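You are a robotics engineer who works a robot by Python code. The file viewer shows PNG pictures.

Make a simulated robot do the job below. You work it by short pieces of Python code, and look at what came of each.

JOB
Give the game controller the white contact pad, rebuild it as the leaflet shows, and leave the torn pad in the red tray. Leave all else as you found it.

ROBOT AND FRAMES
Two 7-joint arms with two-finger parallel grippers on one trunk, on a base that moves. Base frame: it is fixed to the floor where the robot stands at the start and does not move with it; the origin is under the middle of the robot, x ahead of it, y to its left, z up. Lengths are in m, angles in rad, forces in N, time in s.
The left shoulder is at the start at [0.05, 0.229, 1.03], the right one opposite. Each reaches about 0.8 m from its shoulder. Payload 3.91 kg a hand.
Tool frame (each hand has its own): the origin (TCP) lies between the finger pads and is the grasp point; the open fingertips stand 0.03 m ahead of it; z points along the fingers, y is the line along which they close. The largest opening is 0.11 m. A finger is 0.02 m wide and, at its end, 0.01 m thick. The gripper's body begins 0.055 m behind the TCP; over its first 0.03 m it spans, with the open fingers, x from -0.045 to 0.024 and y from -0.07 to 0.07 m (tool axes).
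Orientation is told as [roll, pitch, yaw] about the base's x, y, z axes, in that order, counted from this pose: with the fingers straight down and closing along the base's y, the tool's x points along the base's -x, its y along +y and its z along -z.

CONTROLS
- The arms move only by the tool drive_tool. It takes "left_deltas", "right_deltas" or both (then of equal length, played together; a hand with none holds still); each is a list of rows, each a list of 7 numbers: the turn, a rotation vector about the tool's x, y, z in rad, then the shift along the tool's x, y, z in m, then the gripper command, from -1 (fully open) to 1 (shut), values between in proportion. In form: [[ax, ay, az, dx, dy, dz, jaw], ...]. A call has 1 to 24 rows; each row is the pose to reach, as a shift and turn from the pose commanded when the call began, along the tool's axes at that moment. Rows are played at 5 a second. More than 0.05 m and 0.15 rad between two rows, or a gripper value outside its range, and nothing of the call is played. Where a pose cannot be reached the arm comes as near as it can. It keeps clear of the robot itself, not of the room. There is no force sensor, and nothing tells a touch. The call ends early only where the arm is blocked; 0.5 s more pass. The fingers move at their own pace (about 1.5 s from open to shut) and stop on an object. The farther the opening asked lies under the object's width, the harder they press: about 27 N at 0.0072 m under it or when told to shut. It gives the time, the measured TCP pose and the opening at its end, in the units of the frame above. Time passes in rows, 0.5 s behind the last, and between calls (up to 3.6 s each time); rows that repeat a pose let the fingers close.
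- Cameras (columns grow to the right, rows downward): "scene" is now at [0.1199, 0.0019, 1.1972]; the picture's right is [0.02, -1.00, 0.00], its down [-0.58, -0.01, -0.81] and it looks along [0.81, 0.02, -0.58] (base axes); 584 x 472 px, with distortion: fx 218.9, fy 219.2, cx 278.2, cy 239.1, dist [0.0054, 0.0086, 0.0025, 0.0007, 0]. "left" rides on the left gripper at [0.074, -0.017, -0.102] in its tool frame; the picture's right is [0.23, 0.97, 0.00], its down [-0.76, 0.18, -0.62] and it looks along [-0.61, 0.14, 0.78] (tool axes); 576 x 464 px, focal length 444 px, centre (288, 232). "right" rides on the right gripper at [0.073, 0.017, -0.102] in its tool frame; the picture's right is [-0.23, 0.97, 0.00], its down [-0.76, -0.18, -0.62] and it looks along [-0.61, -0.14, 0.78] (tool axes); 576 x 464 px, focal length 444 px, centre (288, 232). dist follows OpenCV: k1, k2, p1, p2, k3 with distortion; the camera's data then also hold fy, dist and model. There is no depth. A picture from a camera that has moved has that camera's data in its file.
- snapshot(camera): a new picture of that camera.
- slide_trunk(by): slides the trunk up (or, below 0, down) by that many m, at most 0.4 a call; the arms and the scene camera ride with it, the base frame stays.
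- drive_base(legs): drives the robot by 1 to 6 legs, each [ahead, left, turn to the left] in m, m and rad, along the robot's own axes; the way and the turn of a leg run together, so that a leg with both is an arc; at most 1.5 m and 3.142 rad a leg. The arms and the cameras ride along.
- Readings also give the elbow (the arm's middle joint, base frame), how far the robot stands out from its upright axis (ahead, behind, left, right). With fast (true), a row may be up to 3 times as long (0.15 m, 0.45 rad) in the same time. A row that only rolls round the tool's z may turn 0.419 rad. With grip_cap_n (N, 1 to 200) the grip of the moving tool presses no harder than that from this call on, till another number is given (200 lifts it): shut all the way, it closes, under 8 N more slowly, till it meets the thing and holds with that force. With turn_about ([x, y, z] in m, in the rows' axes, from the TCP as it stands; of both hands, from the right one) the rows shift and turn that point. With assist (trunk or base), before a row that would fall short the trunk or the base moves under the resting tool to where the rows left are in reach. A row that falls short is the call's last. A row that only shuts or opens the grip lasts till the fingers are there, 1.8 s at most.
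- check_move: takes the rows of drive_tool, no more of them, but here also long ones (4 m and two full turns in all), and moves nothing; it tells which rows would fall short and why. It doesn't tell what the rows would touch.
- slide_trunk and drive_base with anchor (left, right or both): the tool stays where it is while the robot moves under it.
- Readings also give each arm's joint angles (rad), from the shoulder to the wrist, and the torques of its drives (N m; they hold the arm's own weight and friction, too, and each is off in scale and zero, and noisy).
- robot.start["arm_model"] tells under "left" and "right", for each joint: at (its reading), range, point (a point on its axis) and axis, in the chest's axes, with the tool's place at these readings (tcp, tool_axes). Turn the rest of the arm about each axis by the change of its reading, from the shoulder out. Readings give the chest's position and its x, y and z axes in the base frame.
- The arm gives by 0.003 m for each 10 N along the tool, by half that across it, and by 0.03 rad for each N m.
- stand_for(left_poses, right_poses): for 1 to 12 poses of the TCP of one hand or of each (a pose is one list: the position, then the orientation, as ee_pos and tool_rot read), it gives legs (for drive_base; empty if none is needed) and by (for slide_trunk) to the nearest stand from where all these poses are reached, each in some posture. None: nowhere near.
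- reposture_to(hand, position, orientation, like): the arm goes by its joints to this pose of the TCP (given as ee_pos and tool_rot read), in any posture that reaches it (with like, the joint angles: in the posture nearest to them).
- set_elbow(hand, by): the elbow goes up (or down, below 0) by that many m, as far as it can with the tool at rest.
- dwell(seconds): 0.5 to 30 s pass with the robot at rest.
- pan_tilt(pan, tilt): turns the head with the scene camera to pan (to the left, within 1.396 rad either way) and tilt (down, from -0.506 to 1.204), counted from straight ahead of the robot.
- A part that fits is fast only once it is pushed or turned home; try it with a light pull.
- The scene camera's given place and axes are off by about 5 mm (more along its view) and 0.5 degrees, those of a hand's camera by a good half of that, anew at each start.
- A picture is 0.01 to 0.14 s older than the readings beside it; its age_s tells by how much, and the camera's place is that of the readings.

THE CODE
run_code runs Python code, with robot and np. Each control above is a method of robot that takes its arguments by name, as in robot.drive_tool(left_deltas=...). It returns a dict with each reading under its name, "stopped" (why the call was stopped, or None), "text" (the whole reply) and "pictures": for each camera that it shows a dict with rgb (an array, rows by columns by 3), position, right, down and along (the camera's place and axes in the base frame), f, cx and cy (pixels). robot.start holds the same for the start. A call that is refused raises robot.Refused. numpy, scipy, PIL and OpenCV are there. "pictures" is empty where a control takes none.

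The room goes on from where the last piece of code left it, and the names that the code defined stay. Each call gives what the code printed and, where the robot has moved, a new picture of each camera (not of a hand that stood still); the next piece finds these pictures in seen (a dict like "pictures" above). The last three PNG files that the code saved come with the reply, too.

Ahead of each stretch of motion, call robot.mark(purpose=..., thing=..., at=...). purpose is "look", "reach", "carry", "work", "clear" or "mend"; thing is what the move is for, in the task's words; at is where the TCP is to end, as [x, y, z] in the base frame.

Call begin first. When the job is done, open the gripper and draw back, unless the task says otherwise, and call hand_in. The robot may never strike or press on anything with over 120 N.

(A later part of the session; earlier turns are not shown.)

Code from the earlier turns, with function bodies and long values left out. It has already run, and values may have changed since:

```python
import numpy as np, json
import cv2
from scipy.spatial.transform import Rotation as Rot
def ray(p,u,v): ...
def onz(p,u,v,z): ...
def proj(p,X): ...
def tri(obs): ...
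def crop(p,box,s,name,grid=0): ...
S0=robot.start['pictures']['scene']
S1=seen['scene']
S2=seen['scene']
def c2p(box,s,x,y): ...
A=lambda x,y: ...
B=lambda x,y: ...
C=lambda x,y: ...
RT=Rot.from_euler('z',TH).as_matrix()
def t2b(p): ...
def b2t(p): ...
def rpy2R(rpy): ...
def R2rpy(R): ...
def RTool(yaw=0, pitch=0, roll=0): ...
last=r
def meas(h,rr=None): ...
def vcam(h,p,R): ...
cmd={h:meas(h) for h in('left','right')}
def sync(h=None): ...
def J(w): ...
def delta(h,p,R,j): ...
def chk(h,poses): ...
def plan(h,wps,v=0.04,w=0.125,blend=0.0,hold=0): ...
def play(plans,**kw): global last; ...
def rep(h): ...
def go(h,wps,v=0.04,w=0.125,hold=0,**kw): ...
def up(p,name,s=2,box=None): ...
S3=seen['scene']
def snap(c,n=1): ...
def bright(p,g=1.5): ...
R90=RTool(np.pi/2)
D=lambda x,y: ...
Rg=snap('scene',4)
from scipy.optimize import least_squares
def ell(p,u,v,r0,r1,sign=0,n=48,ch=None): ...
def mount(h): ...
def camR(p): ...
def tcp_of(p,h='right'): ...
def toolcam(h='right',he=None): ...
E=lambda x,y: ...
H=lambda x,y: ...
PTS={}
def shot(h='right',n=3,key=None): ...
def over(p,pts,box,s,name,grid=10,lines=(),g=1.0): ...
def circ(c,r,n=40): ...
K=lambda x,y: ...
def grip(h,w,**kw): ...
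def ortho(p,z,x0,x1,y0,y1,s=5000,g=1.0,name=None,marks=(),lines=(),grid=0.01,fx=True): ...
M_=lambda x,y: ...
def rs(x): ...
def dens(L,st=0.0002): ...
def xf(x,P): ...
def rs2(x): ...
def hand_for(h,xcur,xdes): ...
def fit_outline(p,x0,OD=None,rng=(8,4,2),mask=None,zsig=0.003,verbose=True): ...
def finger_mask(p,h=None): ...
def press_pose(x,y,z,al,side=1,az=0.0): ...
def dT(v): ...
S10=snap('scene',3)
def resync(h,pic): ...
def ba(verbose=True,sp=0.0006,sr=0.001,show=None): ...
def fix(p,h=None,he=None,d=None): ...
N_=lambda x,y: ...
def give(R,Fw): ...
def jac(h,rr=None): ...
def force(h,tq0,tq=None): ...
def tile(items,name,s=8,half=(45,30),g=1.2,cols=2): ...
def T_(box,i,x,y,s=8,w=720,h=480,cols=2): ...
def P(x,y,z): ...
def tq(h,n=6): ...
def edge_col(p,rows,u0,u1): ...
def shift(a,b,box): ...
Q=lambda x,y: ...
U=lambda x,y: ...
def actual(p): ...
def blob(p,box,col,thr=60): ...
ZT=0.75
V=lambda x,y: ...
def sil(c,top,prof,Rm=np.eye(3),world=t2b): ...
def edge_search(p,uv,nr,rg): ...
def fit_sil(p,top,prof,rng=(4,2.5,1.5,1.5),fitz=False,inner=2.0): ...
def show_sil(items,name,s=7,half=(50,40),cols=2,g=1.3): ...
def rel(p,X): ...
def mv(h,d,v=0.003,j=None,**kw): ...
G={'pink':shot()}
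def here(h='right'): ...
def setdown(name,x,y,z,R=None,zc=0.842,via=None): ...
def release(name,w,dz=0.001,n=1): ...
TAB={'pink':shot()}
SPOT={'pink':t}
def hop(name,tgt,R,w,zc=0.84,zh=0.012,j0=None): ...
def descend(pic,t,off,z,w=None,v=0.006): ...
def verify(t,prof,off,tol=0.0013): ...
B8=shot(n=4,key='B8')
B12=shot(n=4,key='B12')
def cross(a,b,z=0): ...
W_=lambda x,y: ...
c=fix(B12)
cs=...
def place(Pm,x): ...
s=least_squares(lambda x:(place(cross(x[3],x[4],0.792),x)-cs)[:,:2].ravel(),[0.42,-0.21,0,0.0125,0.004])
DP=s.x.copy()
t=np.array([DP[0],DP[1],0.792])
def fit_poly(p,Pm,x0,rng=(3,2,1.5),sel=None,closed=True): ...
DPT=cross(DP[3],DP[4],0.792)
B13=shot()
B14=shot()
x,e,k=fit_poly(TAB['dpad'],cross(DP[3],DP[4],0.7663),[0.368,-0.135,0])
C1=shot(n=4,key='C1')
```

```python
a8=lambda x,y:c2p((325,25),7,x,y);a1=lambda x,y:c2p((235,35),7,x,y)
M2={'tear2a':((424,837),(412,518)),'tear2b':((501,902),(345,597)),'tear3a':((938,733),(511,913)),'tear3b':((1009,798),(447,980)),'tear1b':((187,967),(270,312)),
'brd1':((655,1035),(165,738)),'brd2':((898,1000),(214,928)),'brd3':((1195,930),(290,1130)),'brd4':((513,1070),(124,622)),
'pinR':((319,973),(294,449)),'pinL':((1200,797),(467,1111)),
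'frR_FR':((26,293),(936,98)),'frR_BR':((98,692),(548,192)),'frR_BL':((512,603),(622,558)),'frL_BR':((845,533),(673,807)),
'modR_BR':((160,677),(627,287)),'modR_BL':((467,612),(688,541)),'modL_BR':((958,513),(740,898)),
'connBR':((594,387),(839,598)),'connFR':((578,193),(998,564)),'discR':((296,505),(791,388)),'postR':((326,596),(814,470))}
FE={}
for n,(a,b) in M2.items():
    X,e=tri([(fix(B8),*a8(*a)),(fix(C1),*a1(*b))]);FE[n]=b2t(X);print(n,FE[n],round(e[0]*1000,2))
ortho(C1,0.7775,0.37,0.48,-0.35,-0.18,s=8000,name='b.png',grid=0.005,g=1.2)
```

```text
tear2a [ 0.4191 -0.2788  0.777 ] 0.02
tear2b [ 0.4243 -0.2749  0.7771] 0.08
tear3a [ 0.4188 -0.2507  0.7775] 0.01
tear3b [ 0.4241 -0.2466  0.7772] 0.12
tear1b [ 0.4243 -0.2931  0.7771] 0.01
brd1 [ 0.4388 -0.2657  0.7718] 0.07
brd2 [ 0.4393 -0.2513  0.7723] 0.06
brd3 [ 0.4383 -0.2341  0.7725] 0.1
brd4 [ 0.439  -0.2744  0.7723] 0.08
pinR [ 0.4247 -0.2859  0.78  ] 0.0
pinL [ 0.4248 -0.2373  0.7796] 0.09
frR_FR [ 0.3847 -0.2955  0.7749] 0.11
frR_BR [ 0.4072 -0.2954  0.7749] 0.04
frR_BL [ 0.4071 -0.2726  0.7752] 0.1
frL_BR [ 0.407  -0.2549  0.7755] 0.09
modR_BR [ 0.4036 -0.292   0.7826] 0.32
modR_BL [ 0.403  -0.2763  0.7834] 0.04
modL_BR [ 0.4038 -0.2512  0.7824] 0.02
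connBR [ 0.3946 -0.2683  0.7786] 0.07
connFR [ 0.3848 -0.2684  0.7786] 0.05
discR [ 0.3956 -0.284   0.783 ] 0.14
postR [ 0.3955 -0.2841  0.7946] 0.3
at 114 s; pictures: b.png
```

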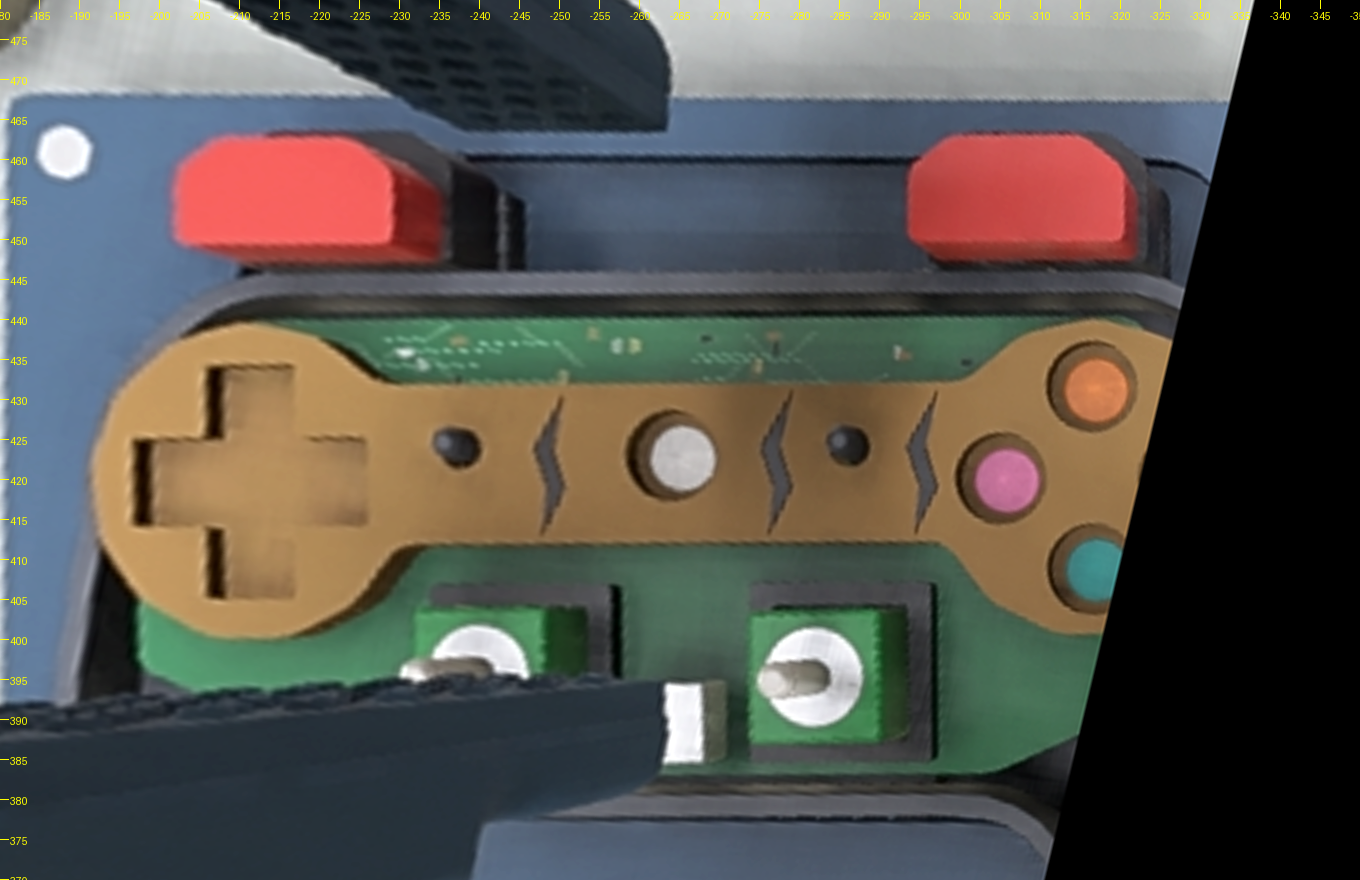

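```python
ZP=0.7772
def pad_model():
    # pad outline, origin at the white pocket, table axes
    yl,yr,R_=0.0525,-0.0525,0.0196;xc=-0.003;xa,xb=-0.011,0.009
    def arc(yc,a0,a1): return [(xc+R_*np.cos(a),yc+R_*np.sin(a),0) for a in np.linspace(a0,a1,30)]
    aa=np.arccos((xa-xc)/R_);ab=np.arccos((xb-xc)/R_)
    return np.array(arc(yl,-ab,2*np.pi-aa)+arc(yr,aa,-2*np.pi+ab)[::1]) if False else np.array(arc(yl,-ab,2*np.pi-aa)+arc(yr,aa,2*np.pi+ab))
PADO=pad_model()
POCK={'white':(0,0),'pink':(-0.003,-0.0412),'purple':(-0.003,-0.0638),'orange':(0.0083,-0.0525),'teal':(-0.0143,-0.0525)}
HOLE=[(0.001,0.0268),(0.001,-0.0222)]
def pad_lines(z,outline=True):
    L=[np.array(circ((*q,z),0.0055)) for q in POCK.values()]+[cross(0.0145,0.0054,z)+[-0.003,0.0525,0]]
    return ([PADO+[0,0,z]] if outline else [])+L
x,e,k=fit_poly(C1,pad_lines(ZP),[0.423,-0.264,0]);print(x,e,k);PADX=x
ortho(C1,ZP,0.39,0.45,-0.345,-0.185,s=8500,name='b.png',grid=0.005,g=1.2,lines=[place(np.vstack([q,q[:1]]),x) for q in pad_lines(ZP)]+[place(circ((*q,ZP),0.0025),x) for q in HOLE])
t=place([[-0.001,0.0003,ZP]],x)[0]
robot.mark(purpose="reach",thing="torn pad",at=P(t[0],t[1],0.8045).tolist())
d=rel(C1,t);q=here()+[d[0],d[1],0]
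go('right',[(P(q[0],q[1],0.828),None,J(0.029),0.012),(P(q[0],q[1],0.8175),None,J(0.027),0.008)])
C2=shot();x,e,k=fit_poly(C2,pad_lines(ZP),PADX);t=place([[-0.001,0.0003,ZP]],x)[0];print(x,e,k,rel(C2,t))
over(C2,[FE['modR_BL'],FE['modL_BR'],FE['frR_BL'],FE['frL_BR']],(180,20,420,280),4,'a.png',20,lines=[place(q,x) for q in pad_lines(ZP)],g=1.3)
```

```text
[ 0.4231 -0.2636  0.0046] 0.37 1068
right t 116.0 T [ 0.423  -0.2633  0.8186] rpy [-0.001  0.     1.57 ] err mm [ 0.9 -0.3  1.1] open 0.027 q [1.414, 1.035, -1.452, 1.944, 1.491, -1.583, -0.668]
cam-tcp [ 0.4211 -0.2622  0.8175] [ 0.     -0.0016  1.5723] minus cmd mm [-1.   0.8  0. ]
[ 0.4234 -0.2636  0.0046] 0.39 797 [ 0.0004 -0.0006 -0.0409]
at 116 s; pictures: scene, right, b.png, a.png
```

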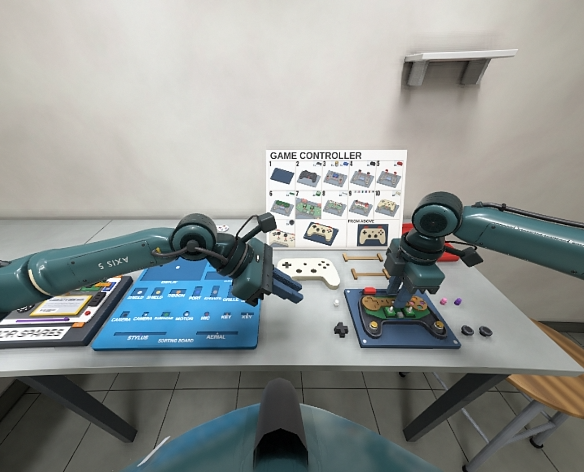

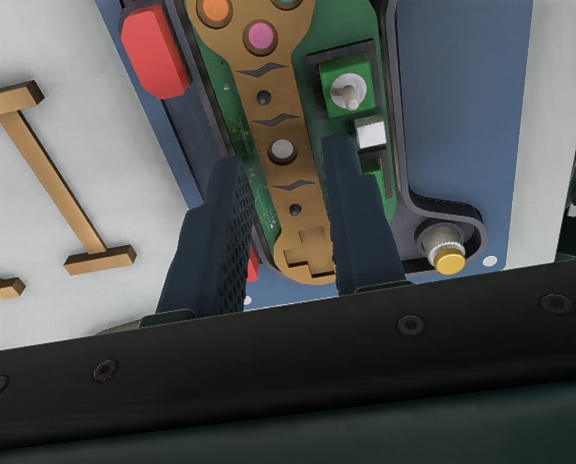

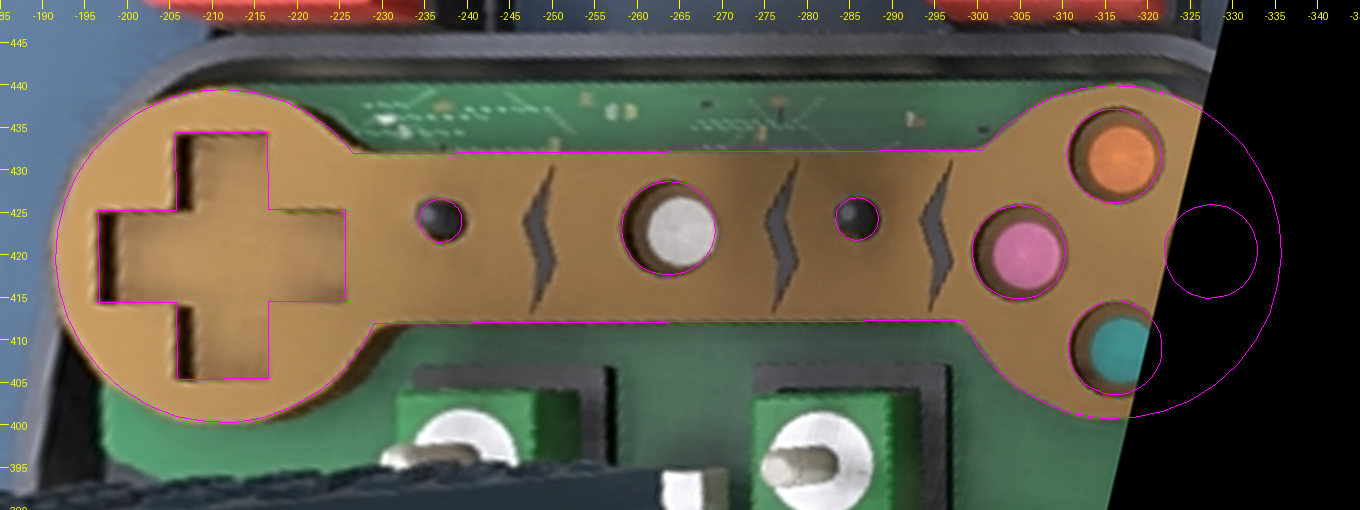

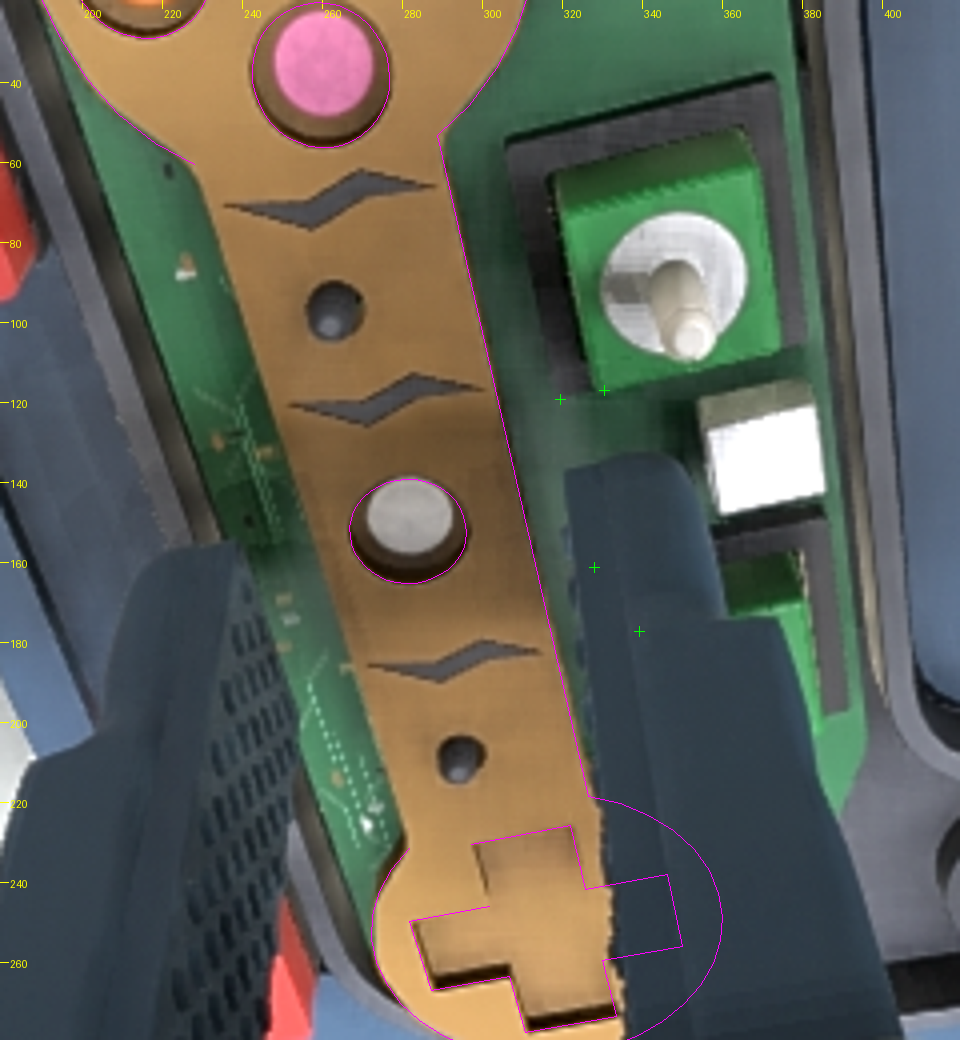

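```python
tqr=np.array(last['right_joint torques']);q=here()+[0.0004,-0.0006,0]
go('right',[(P(q[0],q[1],0.808),None,J(0.026),0.005),(P(q[0],q[1],0.8035),None,J(0.026),0.002)])
print(force('right',tqr))
C3=shot(n=4)
def fit_poly4(p,Pm,x0,rng=(3,2,1.5),sel=None):
    # as fit_poly, with the height free too
    c=fix(p);x=np.r_[x0[:3],x0[3] if len(x0)>3 else 0.];fm=cv2.erode(finger_mask(p).astype(np.uint8),np.ones((5,5),np.uint8))>0
    D_=np.vstack([dens(np.vstack([q,q[:1]]),0.0005) for q in Pm]);f=lambda y,Q:proj(c,t2b(place(Q,y)+[0,0,y[3]]))
    for rg in rng:
        uv=f(x,D_);tg=np.gradient(uv,axis=0);ln=np.linalg.norm(tg,axis=1);tg/=ln[:,None]+1e-9;nr=np.c_[-tg[:,1],tg[:,0]]
        ok=(uv[:,0]>3)&(uv[:,0]<572)&(uv[:,1]>3)&(uv[:,1]<340)&(ln<3*np.median(ln));ok[ok]&=~fm[uv[ok,1].astype(int),uv[ok,0].astype(int)]
        d,g=edge_search(p,uv[ok],nr[ok],rg);w=np.minimum(g/np.median(g),1.3);tgt=uv[ok]+d[:,None]*nr[ok]
        s=least_squares(lambda y:((f(y,D_[ok])-tgt)*nr[ok]).sum(1)*w,x,x_scale=[.001,.001,.02,.001],loss='cauchy',f_scale=0.5);x=s.x
    return x,round(float(np.median(np.abs(s.fun))),2),int(ok.sum())
for p in(C1,C2,C3):
    x,e,k=fit_poly4(p,pad_lines(ZP),PADX);print(x,e,k,rel(p,place([[-0.001,0.0003,ZP+x[3]]],x)[0]))
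crop(bright(C3,1.4),(200,80,400,240),6,'a.png',10)
```

```text
right t 117.3 T [ 0.423  -0.2618  0.8068] rpy [-0.001 -0.002  1.57 ] err mm [0.6 1.7 3.3] open 0.0271 q [1.389, 1.033, -1.461, 1.941, 1.468, -1.559, -0.672]
[ 1.5  1.3 -7.6]
cam-tcp [ 0.4221 -0.264   0.8082] [-0.0012 -0.0017  1.5717] minus cmd mm [-0.4 -0.5  4.7]
[ 0.423  -0.2641  0.005   0.0013] 0.31 1066 [-0.0011  0.0116 -0.0713]
[ 0.4233 -0.2639  0.005   0.0008] 0.31 792 [ 0.0003 -0.0009 -0.0401]
[ 0.4238 -0.2641  0.0044  0.002 ] 0.33 747 [ 0.0003 -0.0008 -0.0283]
at 117 s; pictures: scene, right, a.png
```

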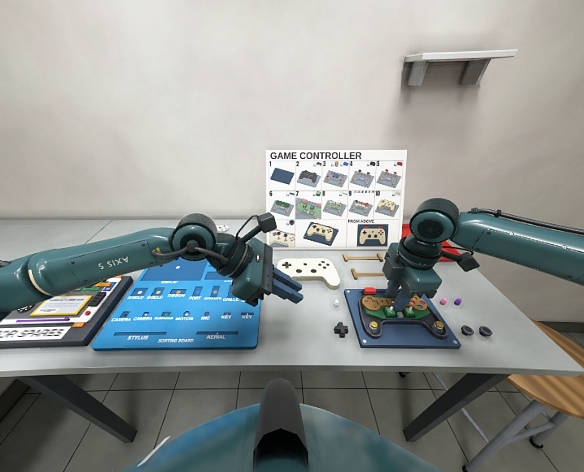

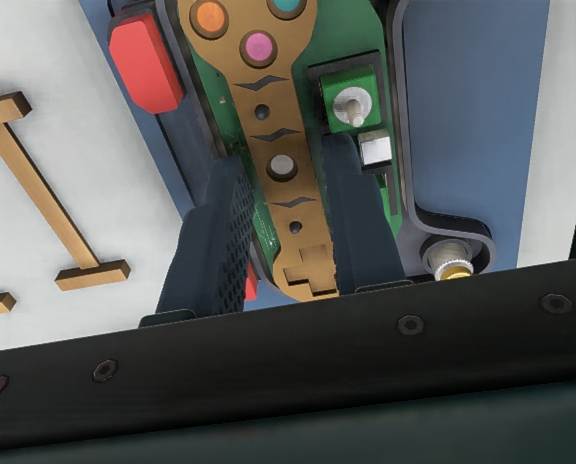

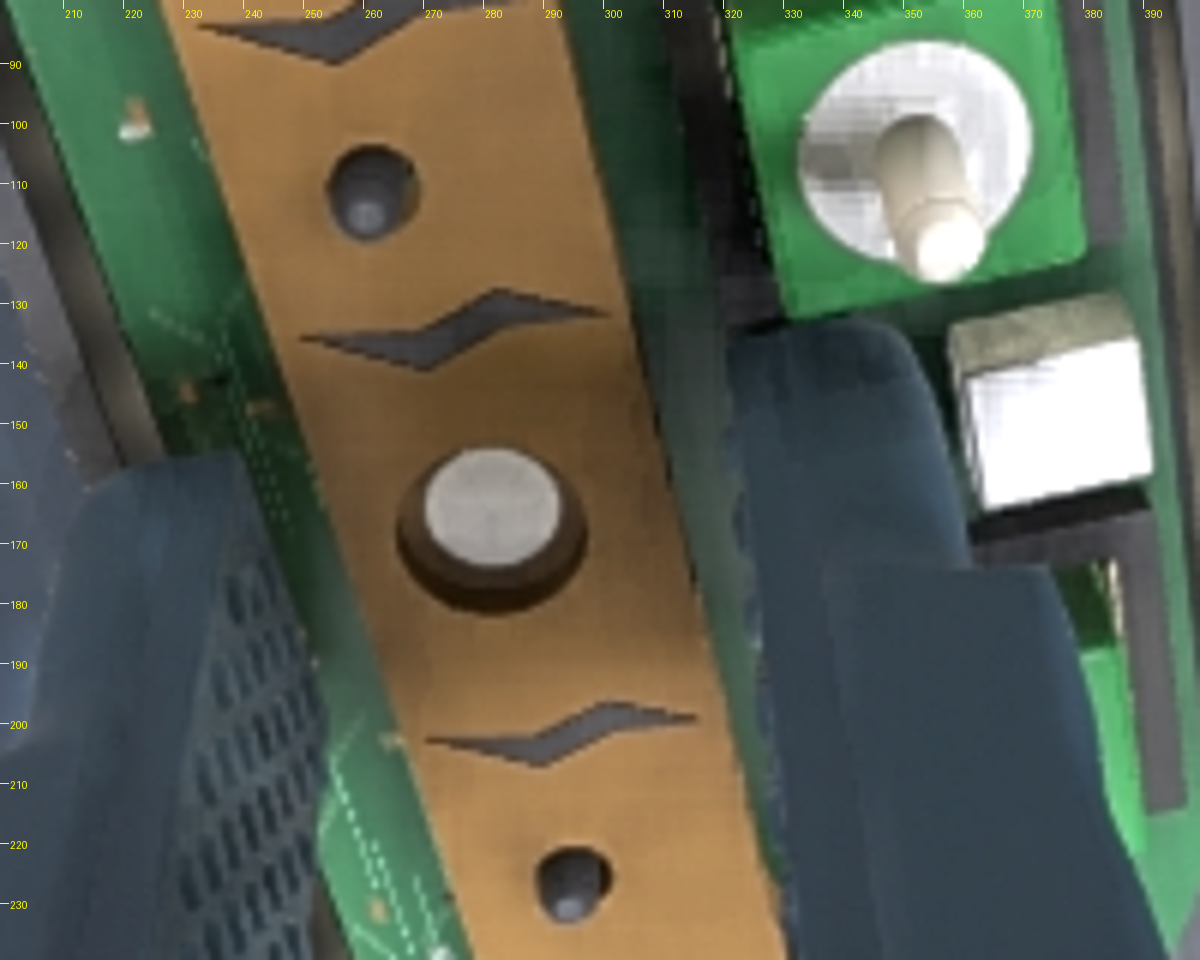

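```python
robot.mark(purpose="work",thing="pull the torn pad off its pins",at=P(q[0],q[1],0.83).tolist())
play({'right':[(P(q[0],q[1],0.8055),R90,J(0.022)),(P(q[0],q[1],0.8058),R90,J(0.0145)),(P(q[0],q[1],0.8058),R90,J(0.0145))]})
G['pad']=shot(n=4);print(force('right',tqr))
mv('right',(0,0,0.0055),0.0015);C4=shot();print(force('right',tqr))
for n,box in dict(rest=(50,255,135,295),pink=(238,28,282,68),module=(325,75,385,135),conn=(362,128,398,168),tear=(266,190,320,212),bump=(108,10,160,60)).items(): print(n,shift(G['pad'],C4,box))
tile([(G['pad'],(300,150)),(C4,(300,150))],'a.png',4,(90,90),1.4)
```

```text
right t 118.4 T [ 0.4229 -0.2621  0.8068] rpy [ 0.003 -0.003  1.573] err mm [0.4 1.5 1. ] open 0.0188 q [1.389, 1.035, -1.461, 1.939, 1.471, -1.56, -0.675]
cam-tcp [ 0.4218 -0.2628  0.8071] [ 0.0024 -0.004   1.5733] minus cmd mm [-0.6  0.8  1.3]
[ 0.3  0.4 -2.4]
right t 119.6 T [ 0.4217 -0.2624  0.8118] rpy [ 0.003 -0.003  1.573] err mm [-0.7  1.2  0.5] open 0.0188 q [1.396, 1.035, -1.454, 1.943, 1.48, -1.571, -0.674]
cam-tcp [ 0.4226 -0.2643  0.8114] [ 0.0016 -0.0032  1.5725] minus cmd mm [ 0.2 -0.7  0.1]
[-0.4 -0.   1.3]
rest (array([ 2.58, -5.12], dtype=float32), 0.994)
pink (array([ 0.02, -0.02], dtype=float32), 1.0)
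module (array([-1.86, -4.97], dtype=float32), 0.984)
conn (array([-2.31, -5.33], dtype=float32), 0.989)
tear (array([-0.1 ,  0.03], dtype=float32), 0.996)
bump (array([ 3.77, -3.23], dtype=float32), 0.986)
(210, 60, 390, 240)
(210, 60, 390, 240)
at 120 s; pictures: scene, right, a.png
```

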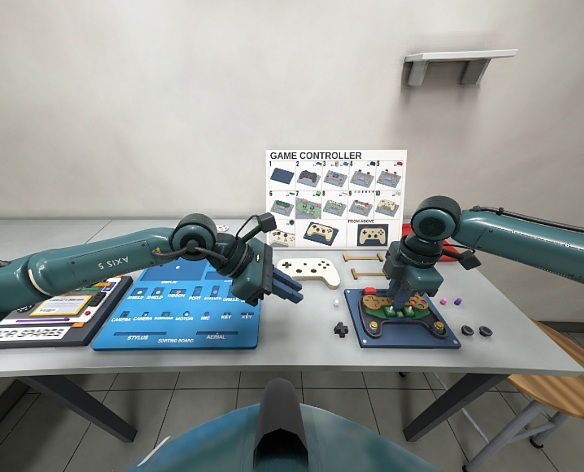

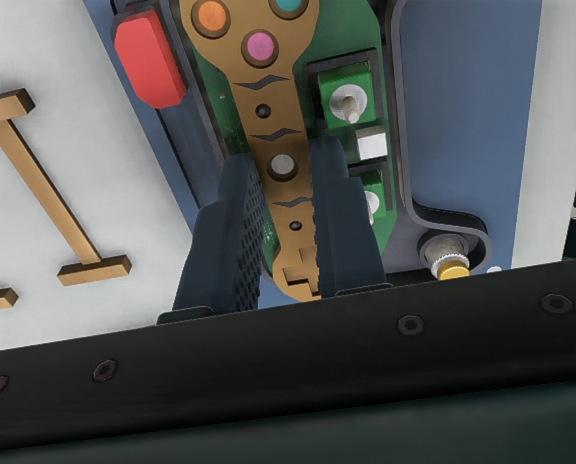

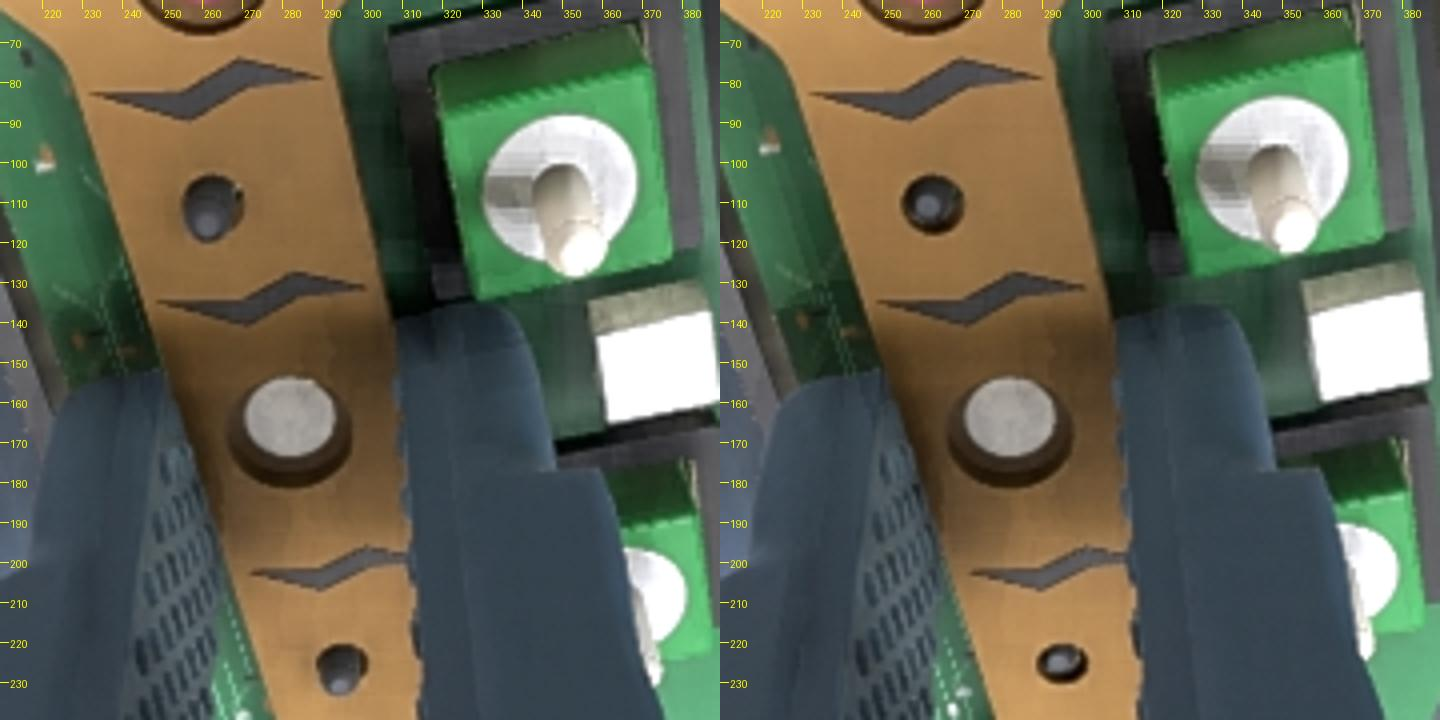

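```python
S=snap('scene',6);Sq=S
crop(S3,(395,210,475,270),12,'a.png',10)
crop(TS:=seen['scene'],(180,210,240,245),12,'b.png',10)
crop(Rg,(330,245,470,355),9,'c.png',10)
SS=[p for p in (Rg,S3,S10)]
for p in SS: print(b2t(p['position']),p['along']@RT)
```

```text
[ 0.1178 -0.0005  1.1961] [ 0.7974 -0.0027 -0.6035]
[ 0.1178 -0.0005  1.1921] [ 0.7974 -0.0026 -0.6035]
[ 0.1179 -0.0003  1.1957] [ 0.7973 -0.0028 -0.6035]
at 120 s; pictures: a.png, b.png, c.png
```

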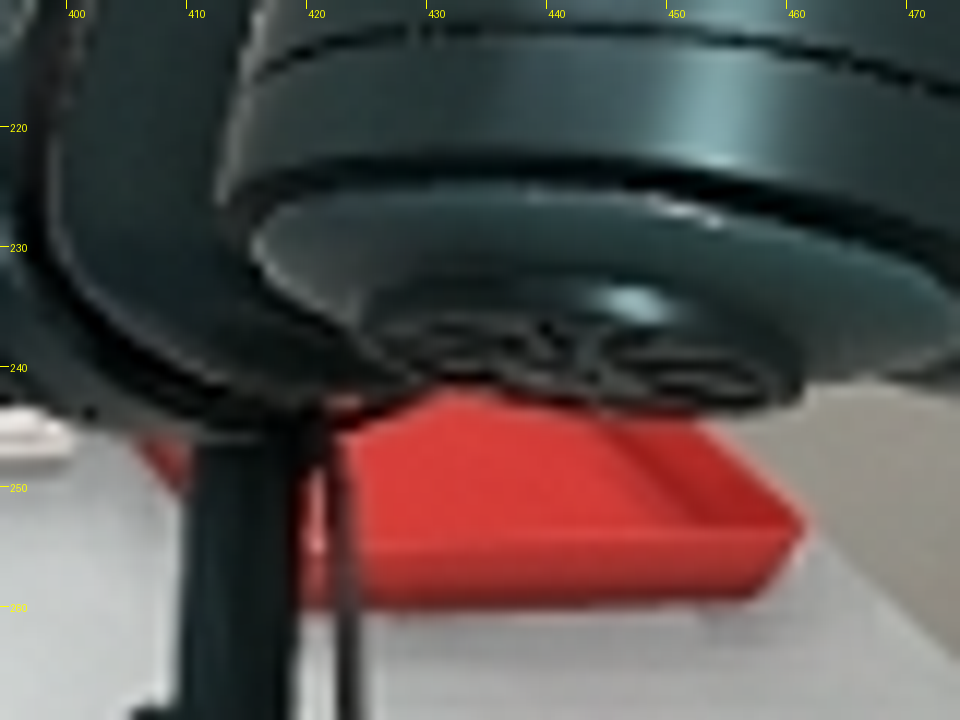

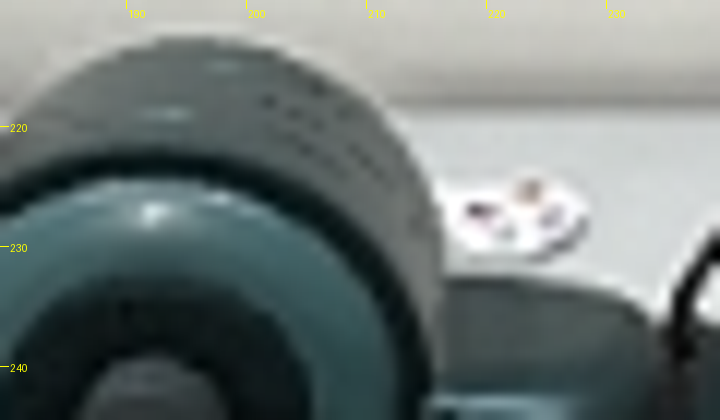

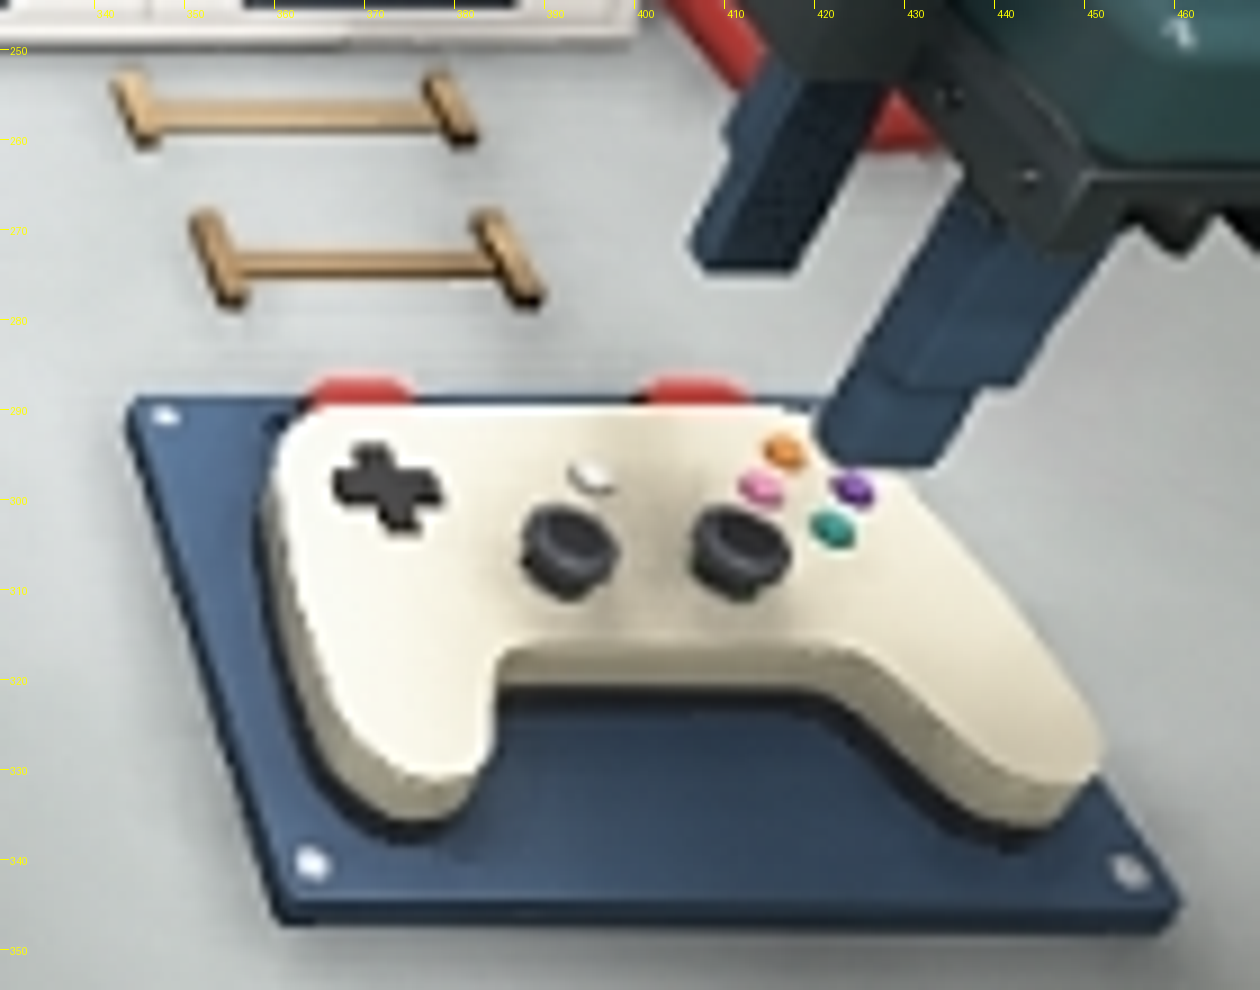

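```python
Z_=lambda x,y:c2p((330,245),9,x,y)
kp=[((0.4648,-0.1754,0.765),Z_(164,415)),((0.3396,-0.1754,0.765),Z_(312,862)),((0.3396,-0.3552,0.765),Z_(1130,872)),(PTS['orange'],Z_(783,449)),(PTS['purple'],Z_(854,486)),(PTS['teal'],Z_(833,526)),(PTS['pink'],Z_(761,485)),
(PTS['capL'],Z_(571,534)),(PTS['capR'],Z_(744,534)),((0.42,-0.2127,0.792),Z_(386,484)),(PTS['rBLt'],Z_(191,211)),(PTS['rFLb'],Z_(221,309))]
def sfix(p,x=None):
    x=SX if x is None else x;M=camR(p);Mc=M@Rot.from_rotvec(x[3:]).as_matrix();q=dict(p);q.update(position=p['position']+M@x[:3],right=Mc[:,0],down=Mc[:,1],along=Mc[:,2]);return q
s=least_squares(lambda x:np.r_[(proj(sfix(Rg,x),t2b([k[0] for k in kp]))-[k[1] for k in kp]).ravel()/0.3,x[:2]/0.004,x[2]/0.01,x[3:]/0.009],np.zeros(6),x_scale=0.01);SX=s.x;print(SX*1000,np.abs(s.fun).max())
c=sfix(S2)
fb=[b2t(onz(c,*A(*q),ZT)) for q in [(815,606),(1008,603)]];print('tray front bottom',fb)
for z in(0.77,0.775,0.78): print(z,[b2t(onz(c,*A(*q),z)).round(3) for q in [(812,577),(1031,570),(860,411)]])
c=sfix(S10);print('leaflet',b2t(onz(c,266.3,249.5,ZT)),b2t(onz(c,398.5,248.5,ZT)))
print(b2t(tri([(sfix(S2),266,148.7),(sfix(S0),333.3,133.8)])[0]))
for X in(0.70,0.72,0.74):
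    for uv in((266,149),(407,149)):
        o,d=ray(c,*uv);o=b2t(o);d=d@RT;print(X,(o+d*(X-o[0])/d[0]).round(3),end=' ')
    print()
ortho(c,0.755,0.70,0.84,0.15,0.35,s=5000,name='a.png',grid=0.01)
```

```text
[ 2.7599  6.9148 -4.1556  0.7271  0.3762  4.501 ] 2.6222121419063646
tray front bottom [array([ 0.5861, -0.4143,  0.75  ]), array([ 0.5885, -0.5276,  0.75  ])]
0.77 [array([ 0.589, -0.407,  0.77 ]), array([ 0.595, -0.535,  0.77 ]), array([ 0.766, -0.531,  0.77 ])]
0.775 [array([ 0.583, -0.402,  0.775]), array([ 0.589, -0.529,  0.775]), array([ 0.758, -0.525,  0.775])]
0.78 [array([ 0.578, -0.397,  0.78 ]), array([ 0.583, -0.523,  0.78 ]), array([ 0.75 , -0.518,  0.78 ])]
leaflet [0.6422 0.0325 0.75  ] [ 0.6438 -0.3848  0.75  ]
[0.8292 0.0319 1.0042]
0.7 [0.7   0.025 1.038] 0.7 [ 0.7   -0.338  1.036] 
0.72 [0.72  0.026 1.033] 0.72 [ 0.72  -0.349  1.03 ] 
0.74 [0.74  0.027 1.028] 0.74 [ 0.74  -0.361  1.025]
at 120 s; pictures: a.png
```

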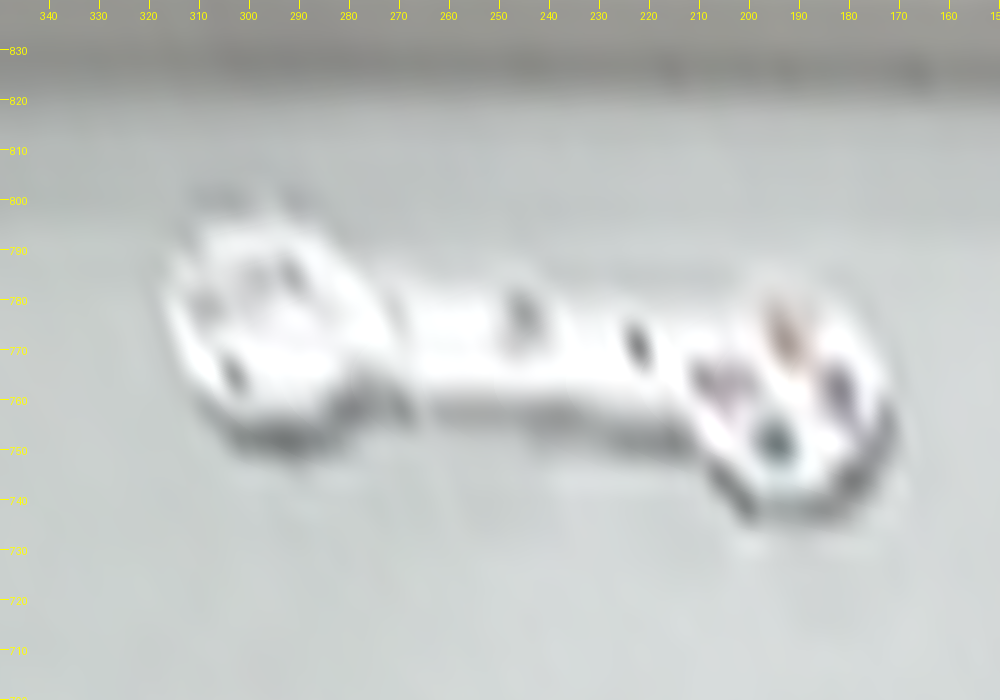

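```python
crop(S1,(170,170,370,270),6,'a.png',10)
tile([(S0,(488,78)),(S2,(460,70))],'b.png',5,(70,35),1.0)
def pose6(p,R): return [*map(float,p),*map(float,R2rpy(R))]
for name,kw in dict(tray=dict(right_poses=[pose6(P(0.675,-0.468,0.79),RTool(0)),pose6(P(0.675,-0.468,0.84),RTool(0))]),
  pad=dict(left_poses=[pose6(P(0.769,0.243,0.782),RTool(np.pi/2))]),
  both=dict(left_poses=[pose6(P(0.70,0.243,0.782),RTool(np.pi/2))],right_poses=[pose6(P(0.675,-0.468,0.79),RTool(0))]),
  far=dict(left_poses=[pose6(P(0.90,0.243,0.90),RTool(np.pi/2))],right_poses=[pose6(P(0.90,-0.243,0.90),RTool(0))])).items():
    try:
        o=robot.stand_for(**kw);print(name,o['text'] if isinstance(o,dict) else o)
    except Exception as e: print(name,e)
```

```text
(418, 43, 558, 113)
(390, 35, 530, 105)
tray legs: [[0.15, -0.15, 0.0]]
by: 0.0
pad legs: [[0.075, 0.075, 0.0], [0.0, 0.0, -1.047]]
by: 0.0
both legs: [[0.15, -0.075, 0.0]]
by: 0.0
far legs: None
by: None
at 120 s; pictures: scene, a.png, b.png
```

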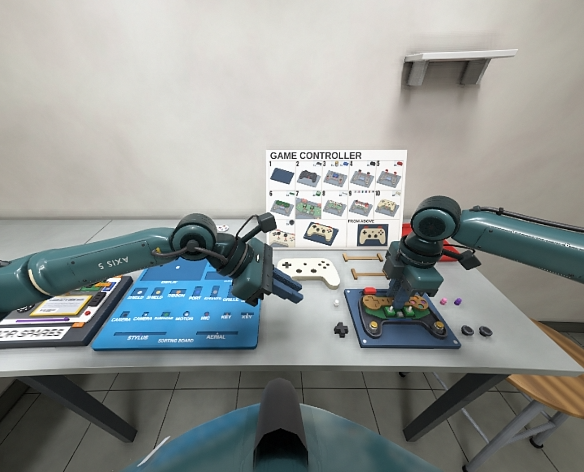

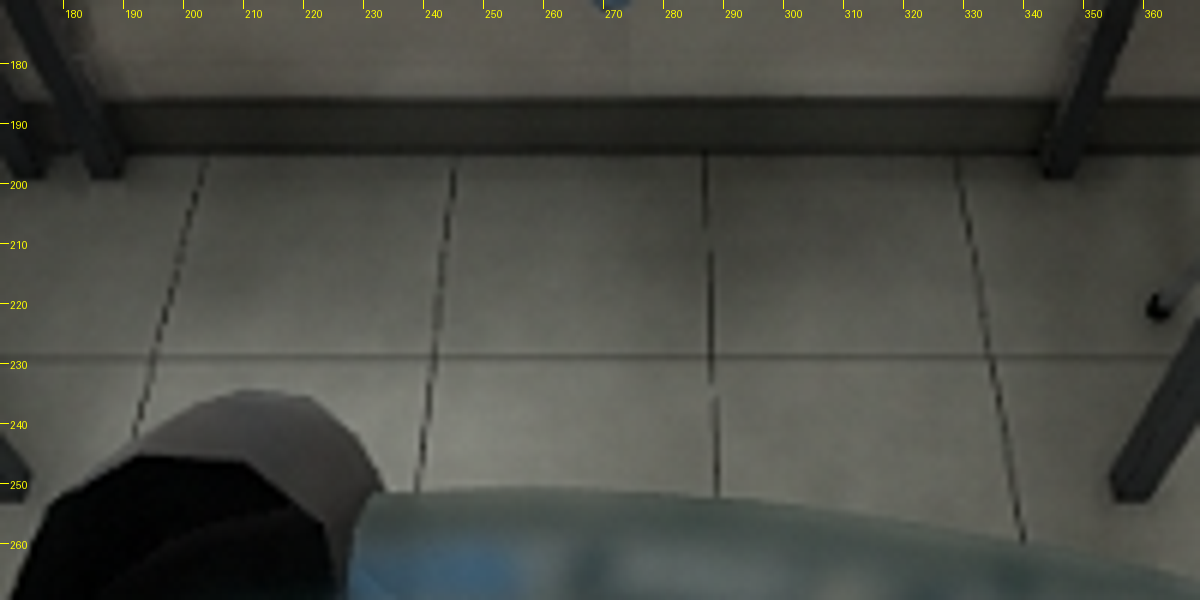

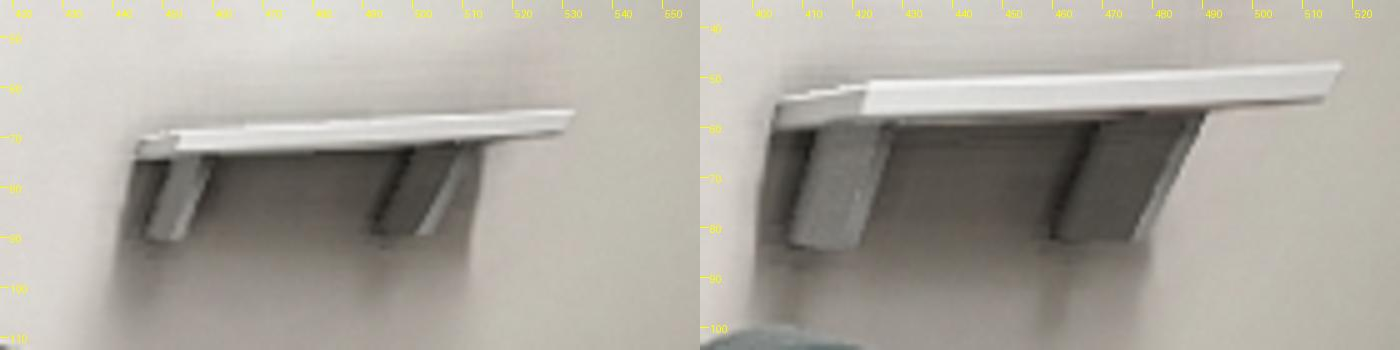

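```python
c=sfix(S1)
print('skirting foot',b2t(onz(c,270,195,0)),'back leg',b2t(onz(c,346,199,0)),'table back',b2t(onz(c,230,74.5,ZT)),b2t(onz(sfix(S10),240,218.5,ZT)),'front',b2t(onz(c,230,147.3,ZT)),'front leg R',b2t(onz(c,358,253,0)),'L',b2t(onz(c,171,253,0)))
for uv in((465,419),(548,424),(423,342)): print('stool',b2t(onz(sfix(S0),*uv,0)))
for adv in(0.0,0.08,0.11,0.14):
    print(adv,'tray:',chk('right',[(P(0.45,-0.3,0.85),RTool(np.pi/2)),(P(0.675-adv,-0.468,0.84),RTool(0)),(P(0.675-adv,-0.468,0.786),RTool(0))])[:150])
    print('   pad:',chk('left',[(P(0.45,0.1,0.87),RTool(np.pi/2)),(P(0.70-adv,0.243,0.83),RTool(np.pi/2)),(P(0.70-adv,0.243,0.782),RTool(np.pi/2))])[:150])
```

```text
skirting foot [0.8258 0.0085 0.    ] back leg [ 0.7822 -0.5375  0.    ] table back [0.8181 0.1582 0.75  ] [0.8288 0.1404 0.75  ] front [0.2998 0.0998 0.75  ] front leg R [ 0.34  -0.533  0.   ] L [0.3484 0.6044 0.    ]
stool [ 0.2557 -0.7012  0.    ]
stool [ 0.3434 -1.0178  0.    ]
stool [ 0.5823 -0.6184  0.    ]
0.0 tray: right hand would fall short: row 2, 3 (row 2: the arm is stretched; short by 0.062 m and 0.332 rad; no clear posture reaches the last pose from here; 
   pad: left hand would fall short: row 2, 3 (row 2: the arm is stretched; short by 0.047 m and 0.0 rad; no clear posture reaches the last pose from here; it 
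0.08 tray: every row is in reach
   pad: every row is in reach
0.11 tray: every row is in reach
   pad: every row is in reach
0.14 tray: every row is in reach
   pad: every row is in reach
at 120 s; pictures: scene
```

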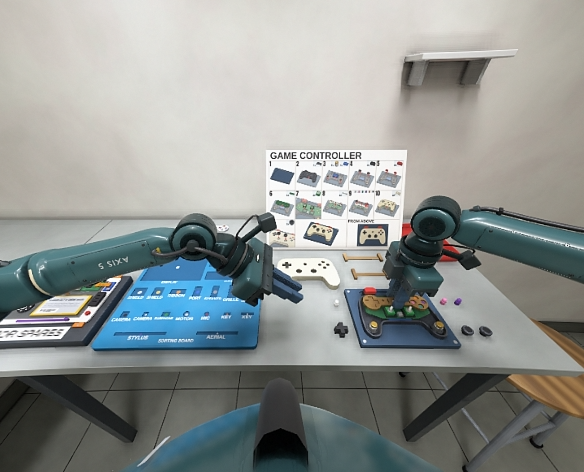

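```python
BE=np.radians(25)
Rdrag=RTool(-0.153,-BE)
print(chk('left',[(P(0.42,0.08,0.88),RTool(0.8,0.4)),(P(0.56,0.24,0.88),Rdrag)]))
p=here()
robot.mark(purpose="carry",thing="torn pad",at=P(0.675,-0.478,0.786).tolist())
pr=plan('right',[(P(p[0],p[1],0.82),None,None,0.004),(P(p[0],p[1],0.842),None,None,0.012),(P(p[0]+0.005,p[1]-0.03,0.862),RTool(1.35),None,0.025),(P(0.47,-0.478,0.865),RTool(0),None)],v=0.03)
pl_=plan('left',[(P(0.56,0.243,0.875),Rdrag,J(0.04))],v=0.03)
print(len(pr),len(pl_))
play({'right':pr,'left':pl_})
C5=shot();print(shift(G['pad'],C5,(238,28,282,68)))
```

```text
every row is in reach
18 18
right t 124.0 T [ 0.4701 -0.4777  0.8658] rpy [-0.003  0.    -0.002] err mm [0.1 0.3 0.8] open 0.0188 q [1.482, 1.218, -1.37, 1.417, 1.518, -1.679, 0.19]
left t 124.0 T [0.5613 0.2439 0.8716] rpy [-0.004 -0.43  -0.149] err mm [ 1.3  0.9 -3.4] open 0.0399 q [1.506, 0.89, -1.436, 1.693, -1.862, 1.314, -2.47]
cam-tcp [ 0.4694 -0.4778  0.8644] [-0.0043 -0.0029 -0.002 ] minus cmd mm [-0.6  0.2 -0.6]
(array([0.08, 0.25], dtype=float32), 0.931)
at 124 s; pictures: scene, right, left
```

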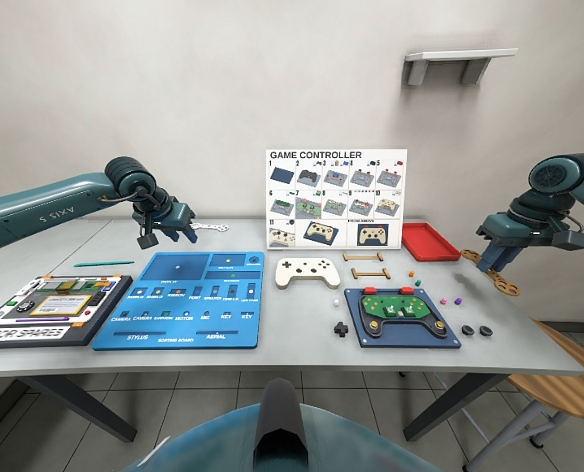

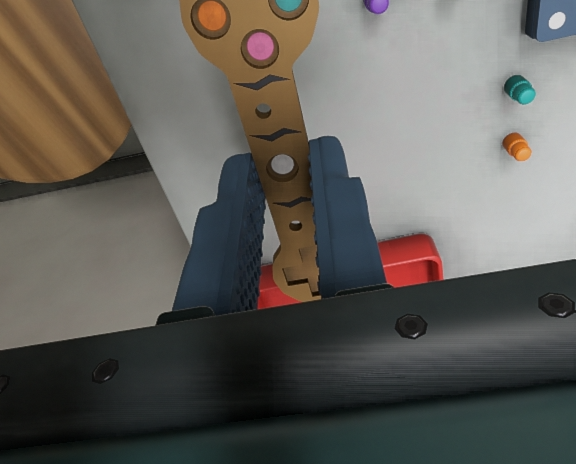

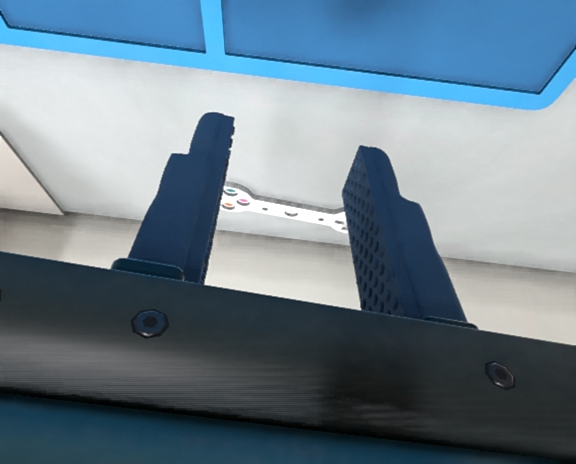

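```python
La=shot('left',key='La');Sb=snap('scene',4)
robot.mark(purpose="carry",thing="torn pad",at=P(0.58,-0.478,0.865).tolist())
last=robot.drive_base(legs=[[0.11,0,0]]);print(last['stopped'],last['robot x, y, heading'],last['chest position'],last['chest axes'],last['stands out'])
C6=shot();Lb=shot('left',key='Lb');resync('right',C6);resync('left',Lb)
Sc=snap('scene',4)
ortho(C6,0.772,0.53,0.80,-0.58,-0.35,s=3500,name='a.png',grid=0.01)
ortho(Lb,0.755,0.70,0.86,0.15,0.35,s=5000,name='b.png',grid=0.01,g=0.9)
```

```text
cam-tcp [0.5607 0.2435 0.8725] [-0.0035 -0.4317 -0.152 ] minus cmd mm [ 0.7  0.5 -2.5]
None [0.5043, -0.0825, -0.253] [0.5037, -0.0802, 1.0301] [[0.9663, -0.2574, -0.0002], [0.2574, 0.9663, 0.0], [0.0002, -0.0001, 1.0]] [0.586, 0.295, 0.523, 0.571]
cam-tcp [ 0.5777 -0.4788  0.8643] [-0.0028 -0.0006 -0.0013] minus cmd mm [107.7  -0.8  -0.7]
cam-tcp [0.6677 0.2423 0.8731] [-0.0035 -0.431  -0.1524] minus cmd mm [107.7  -0.7  -1.9]
at 125 s; pictures: scene, right, left, a.png, b.png
```

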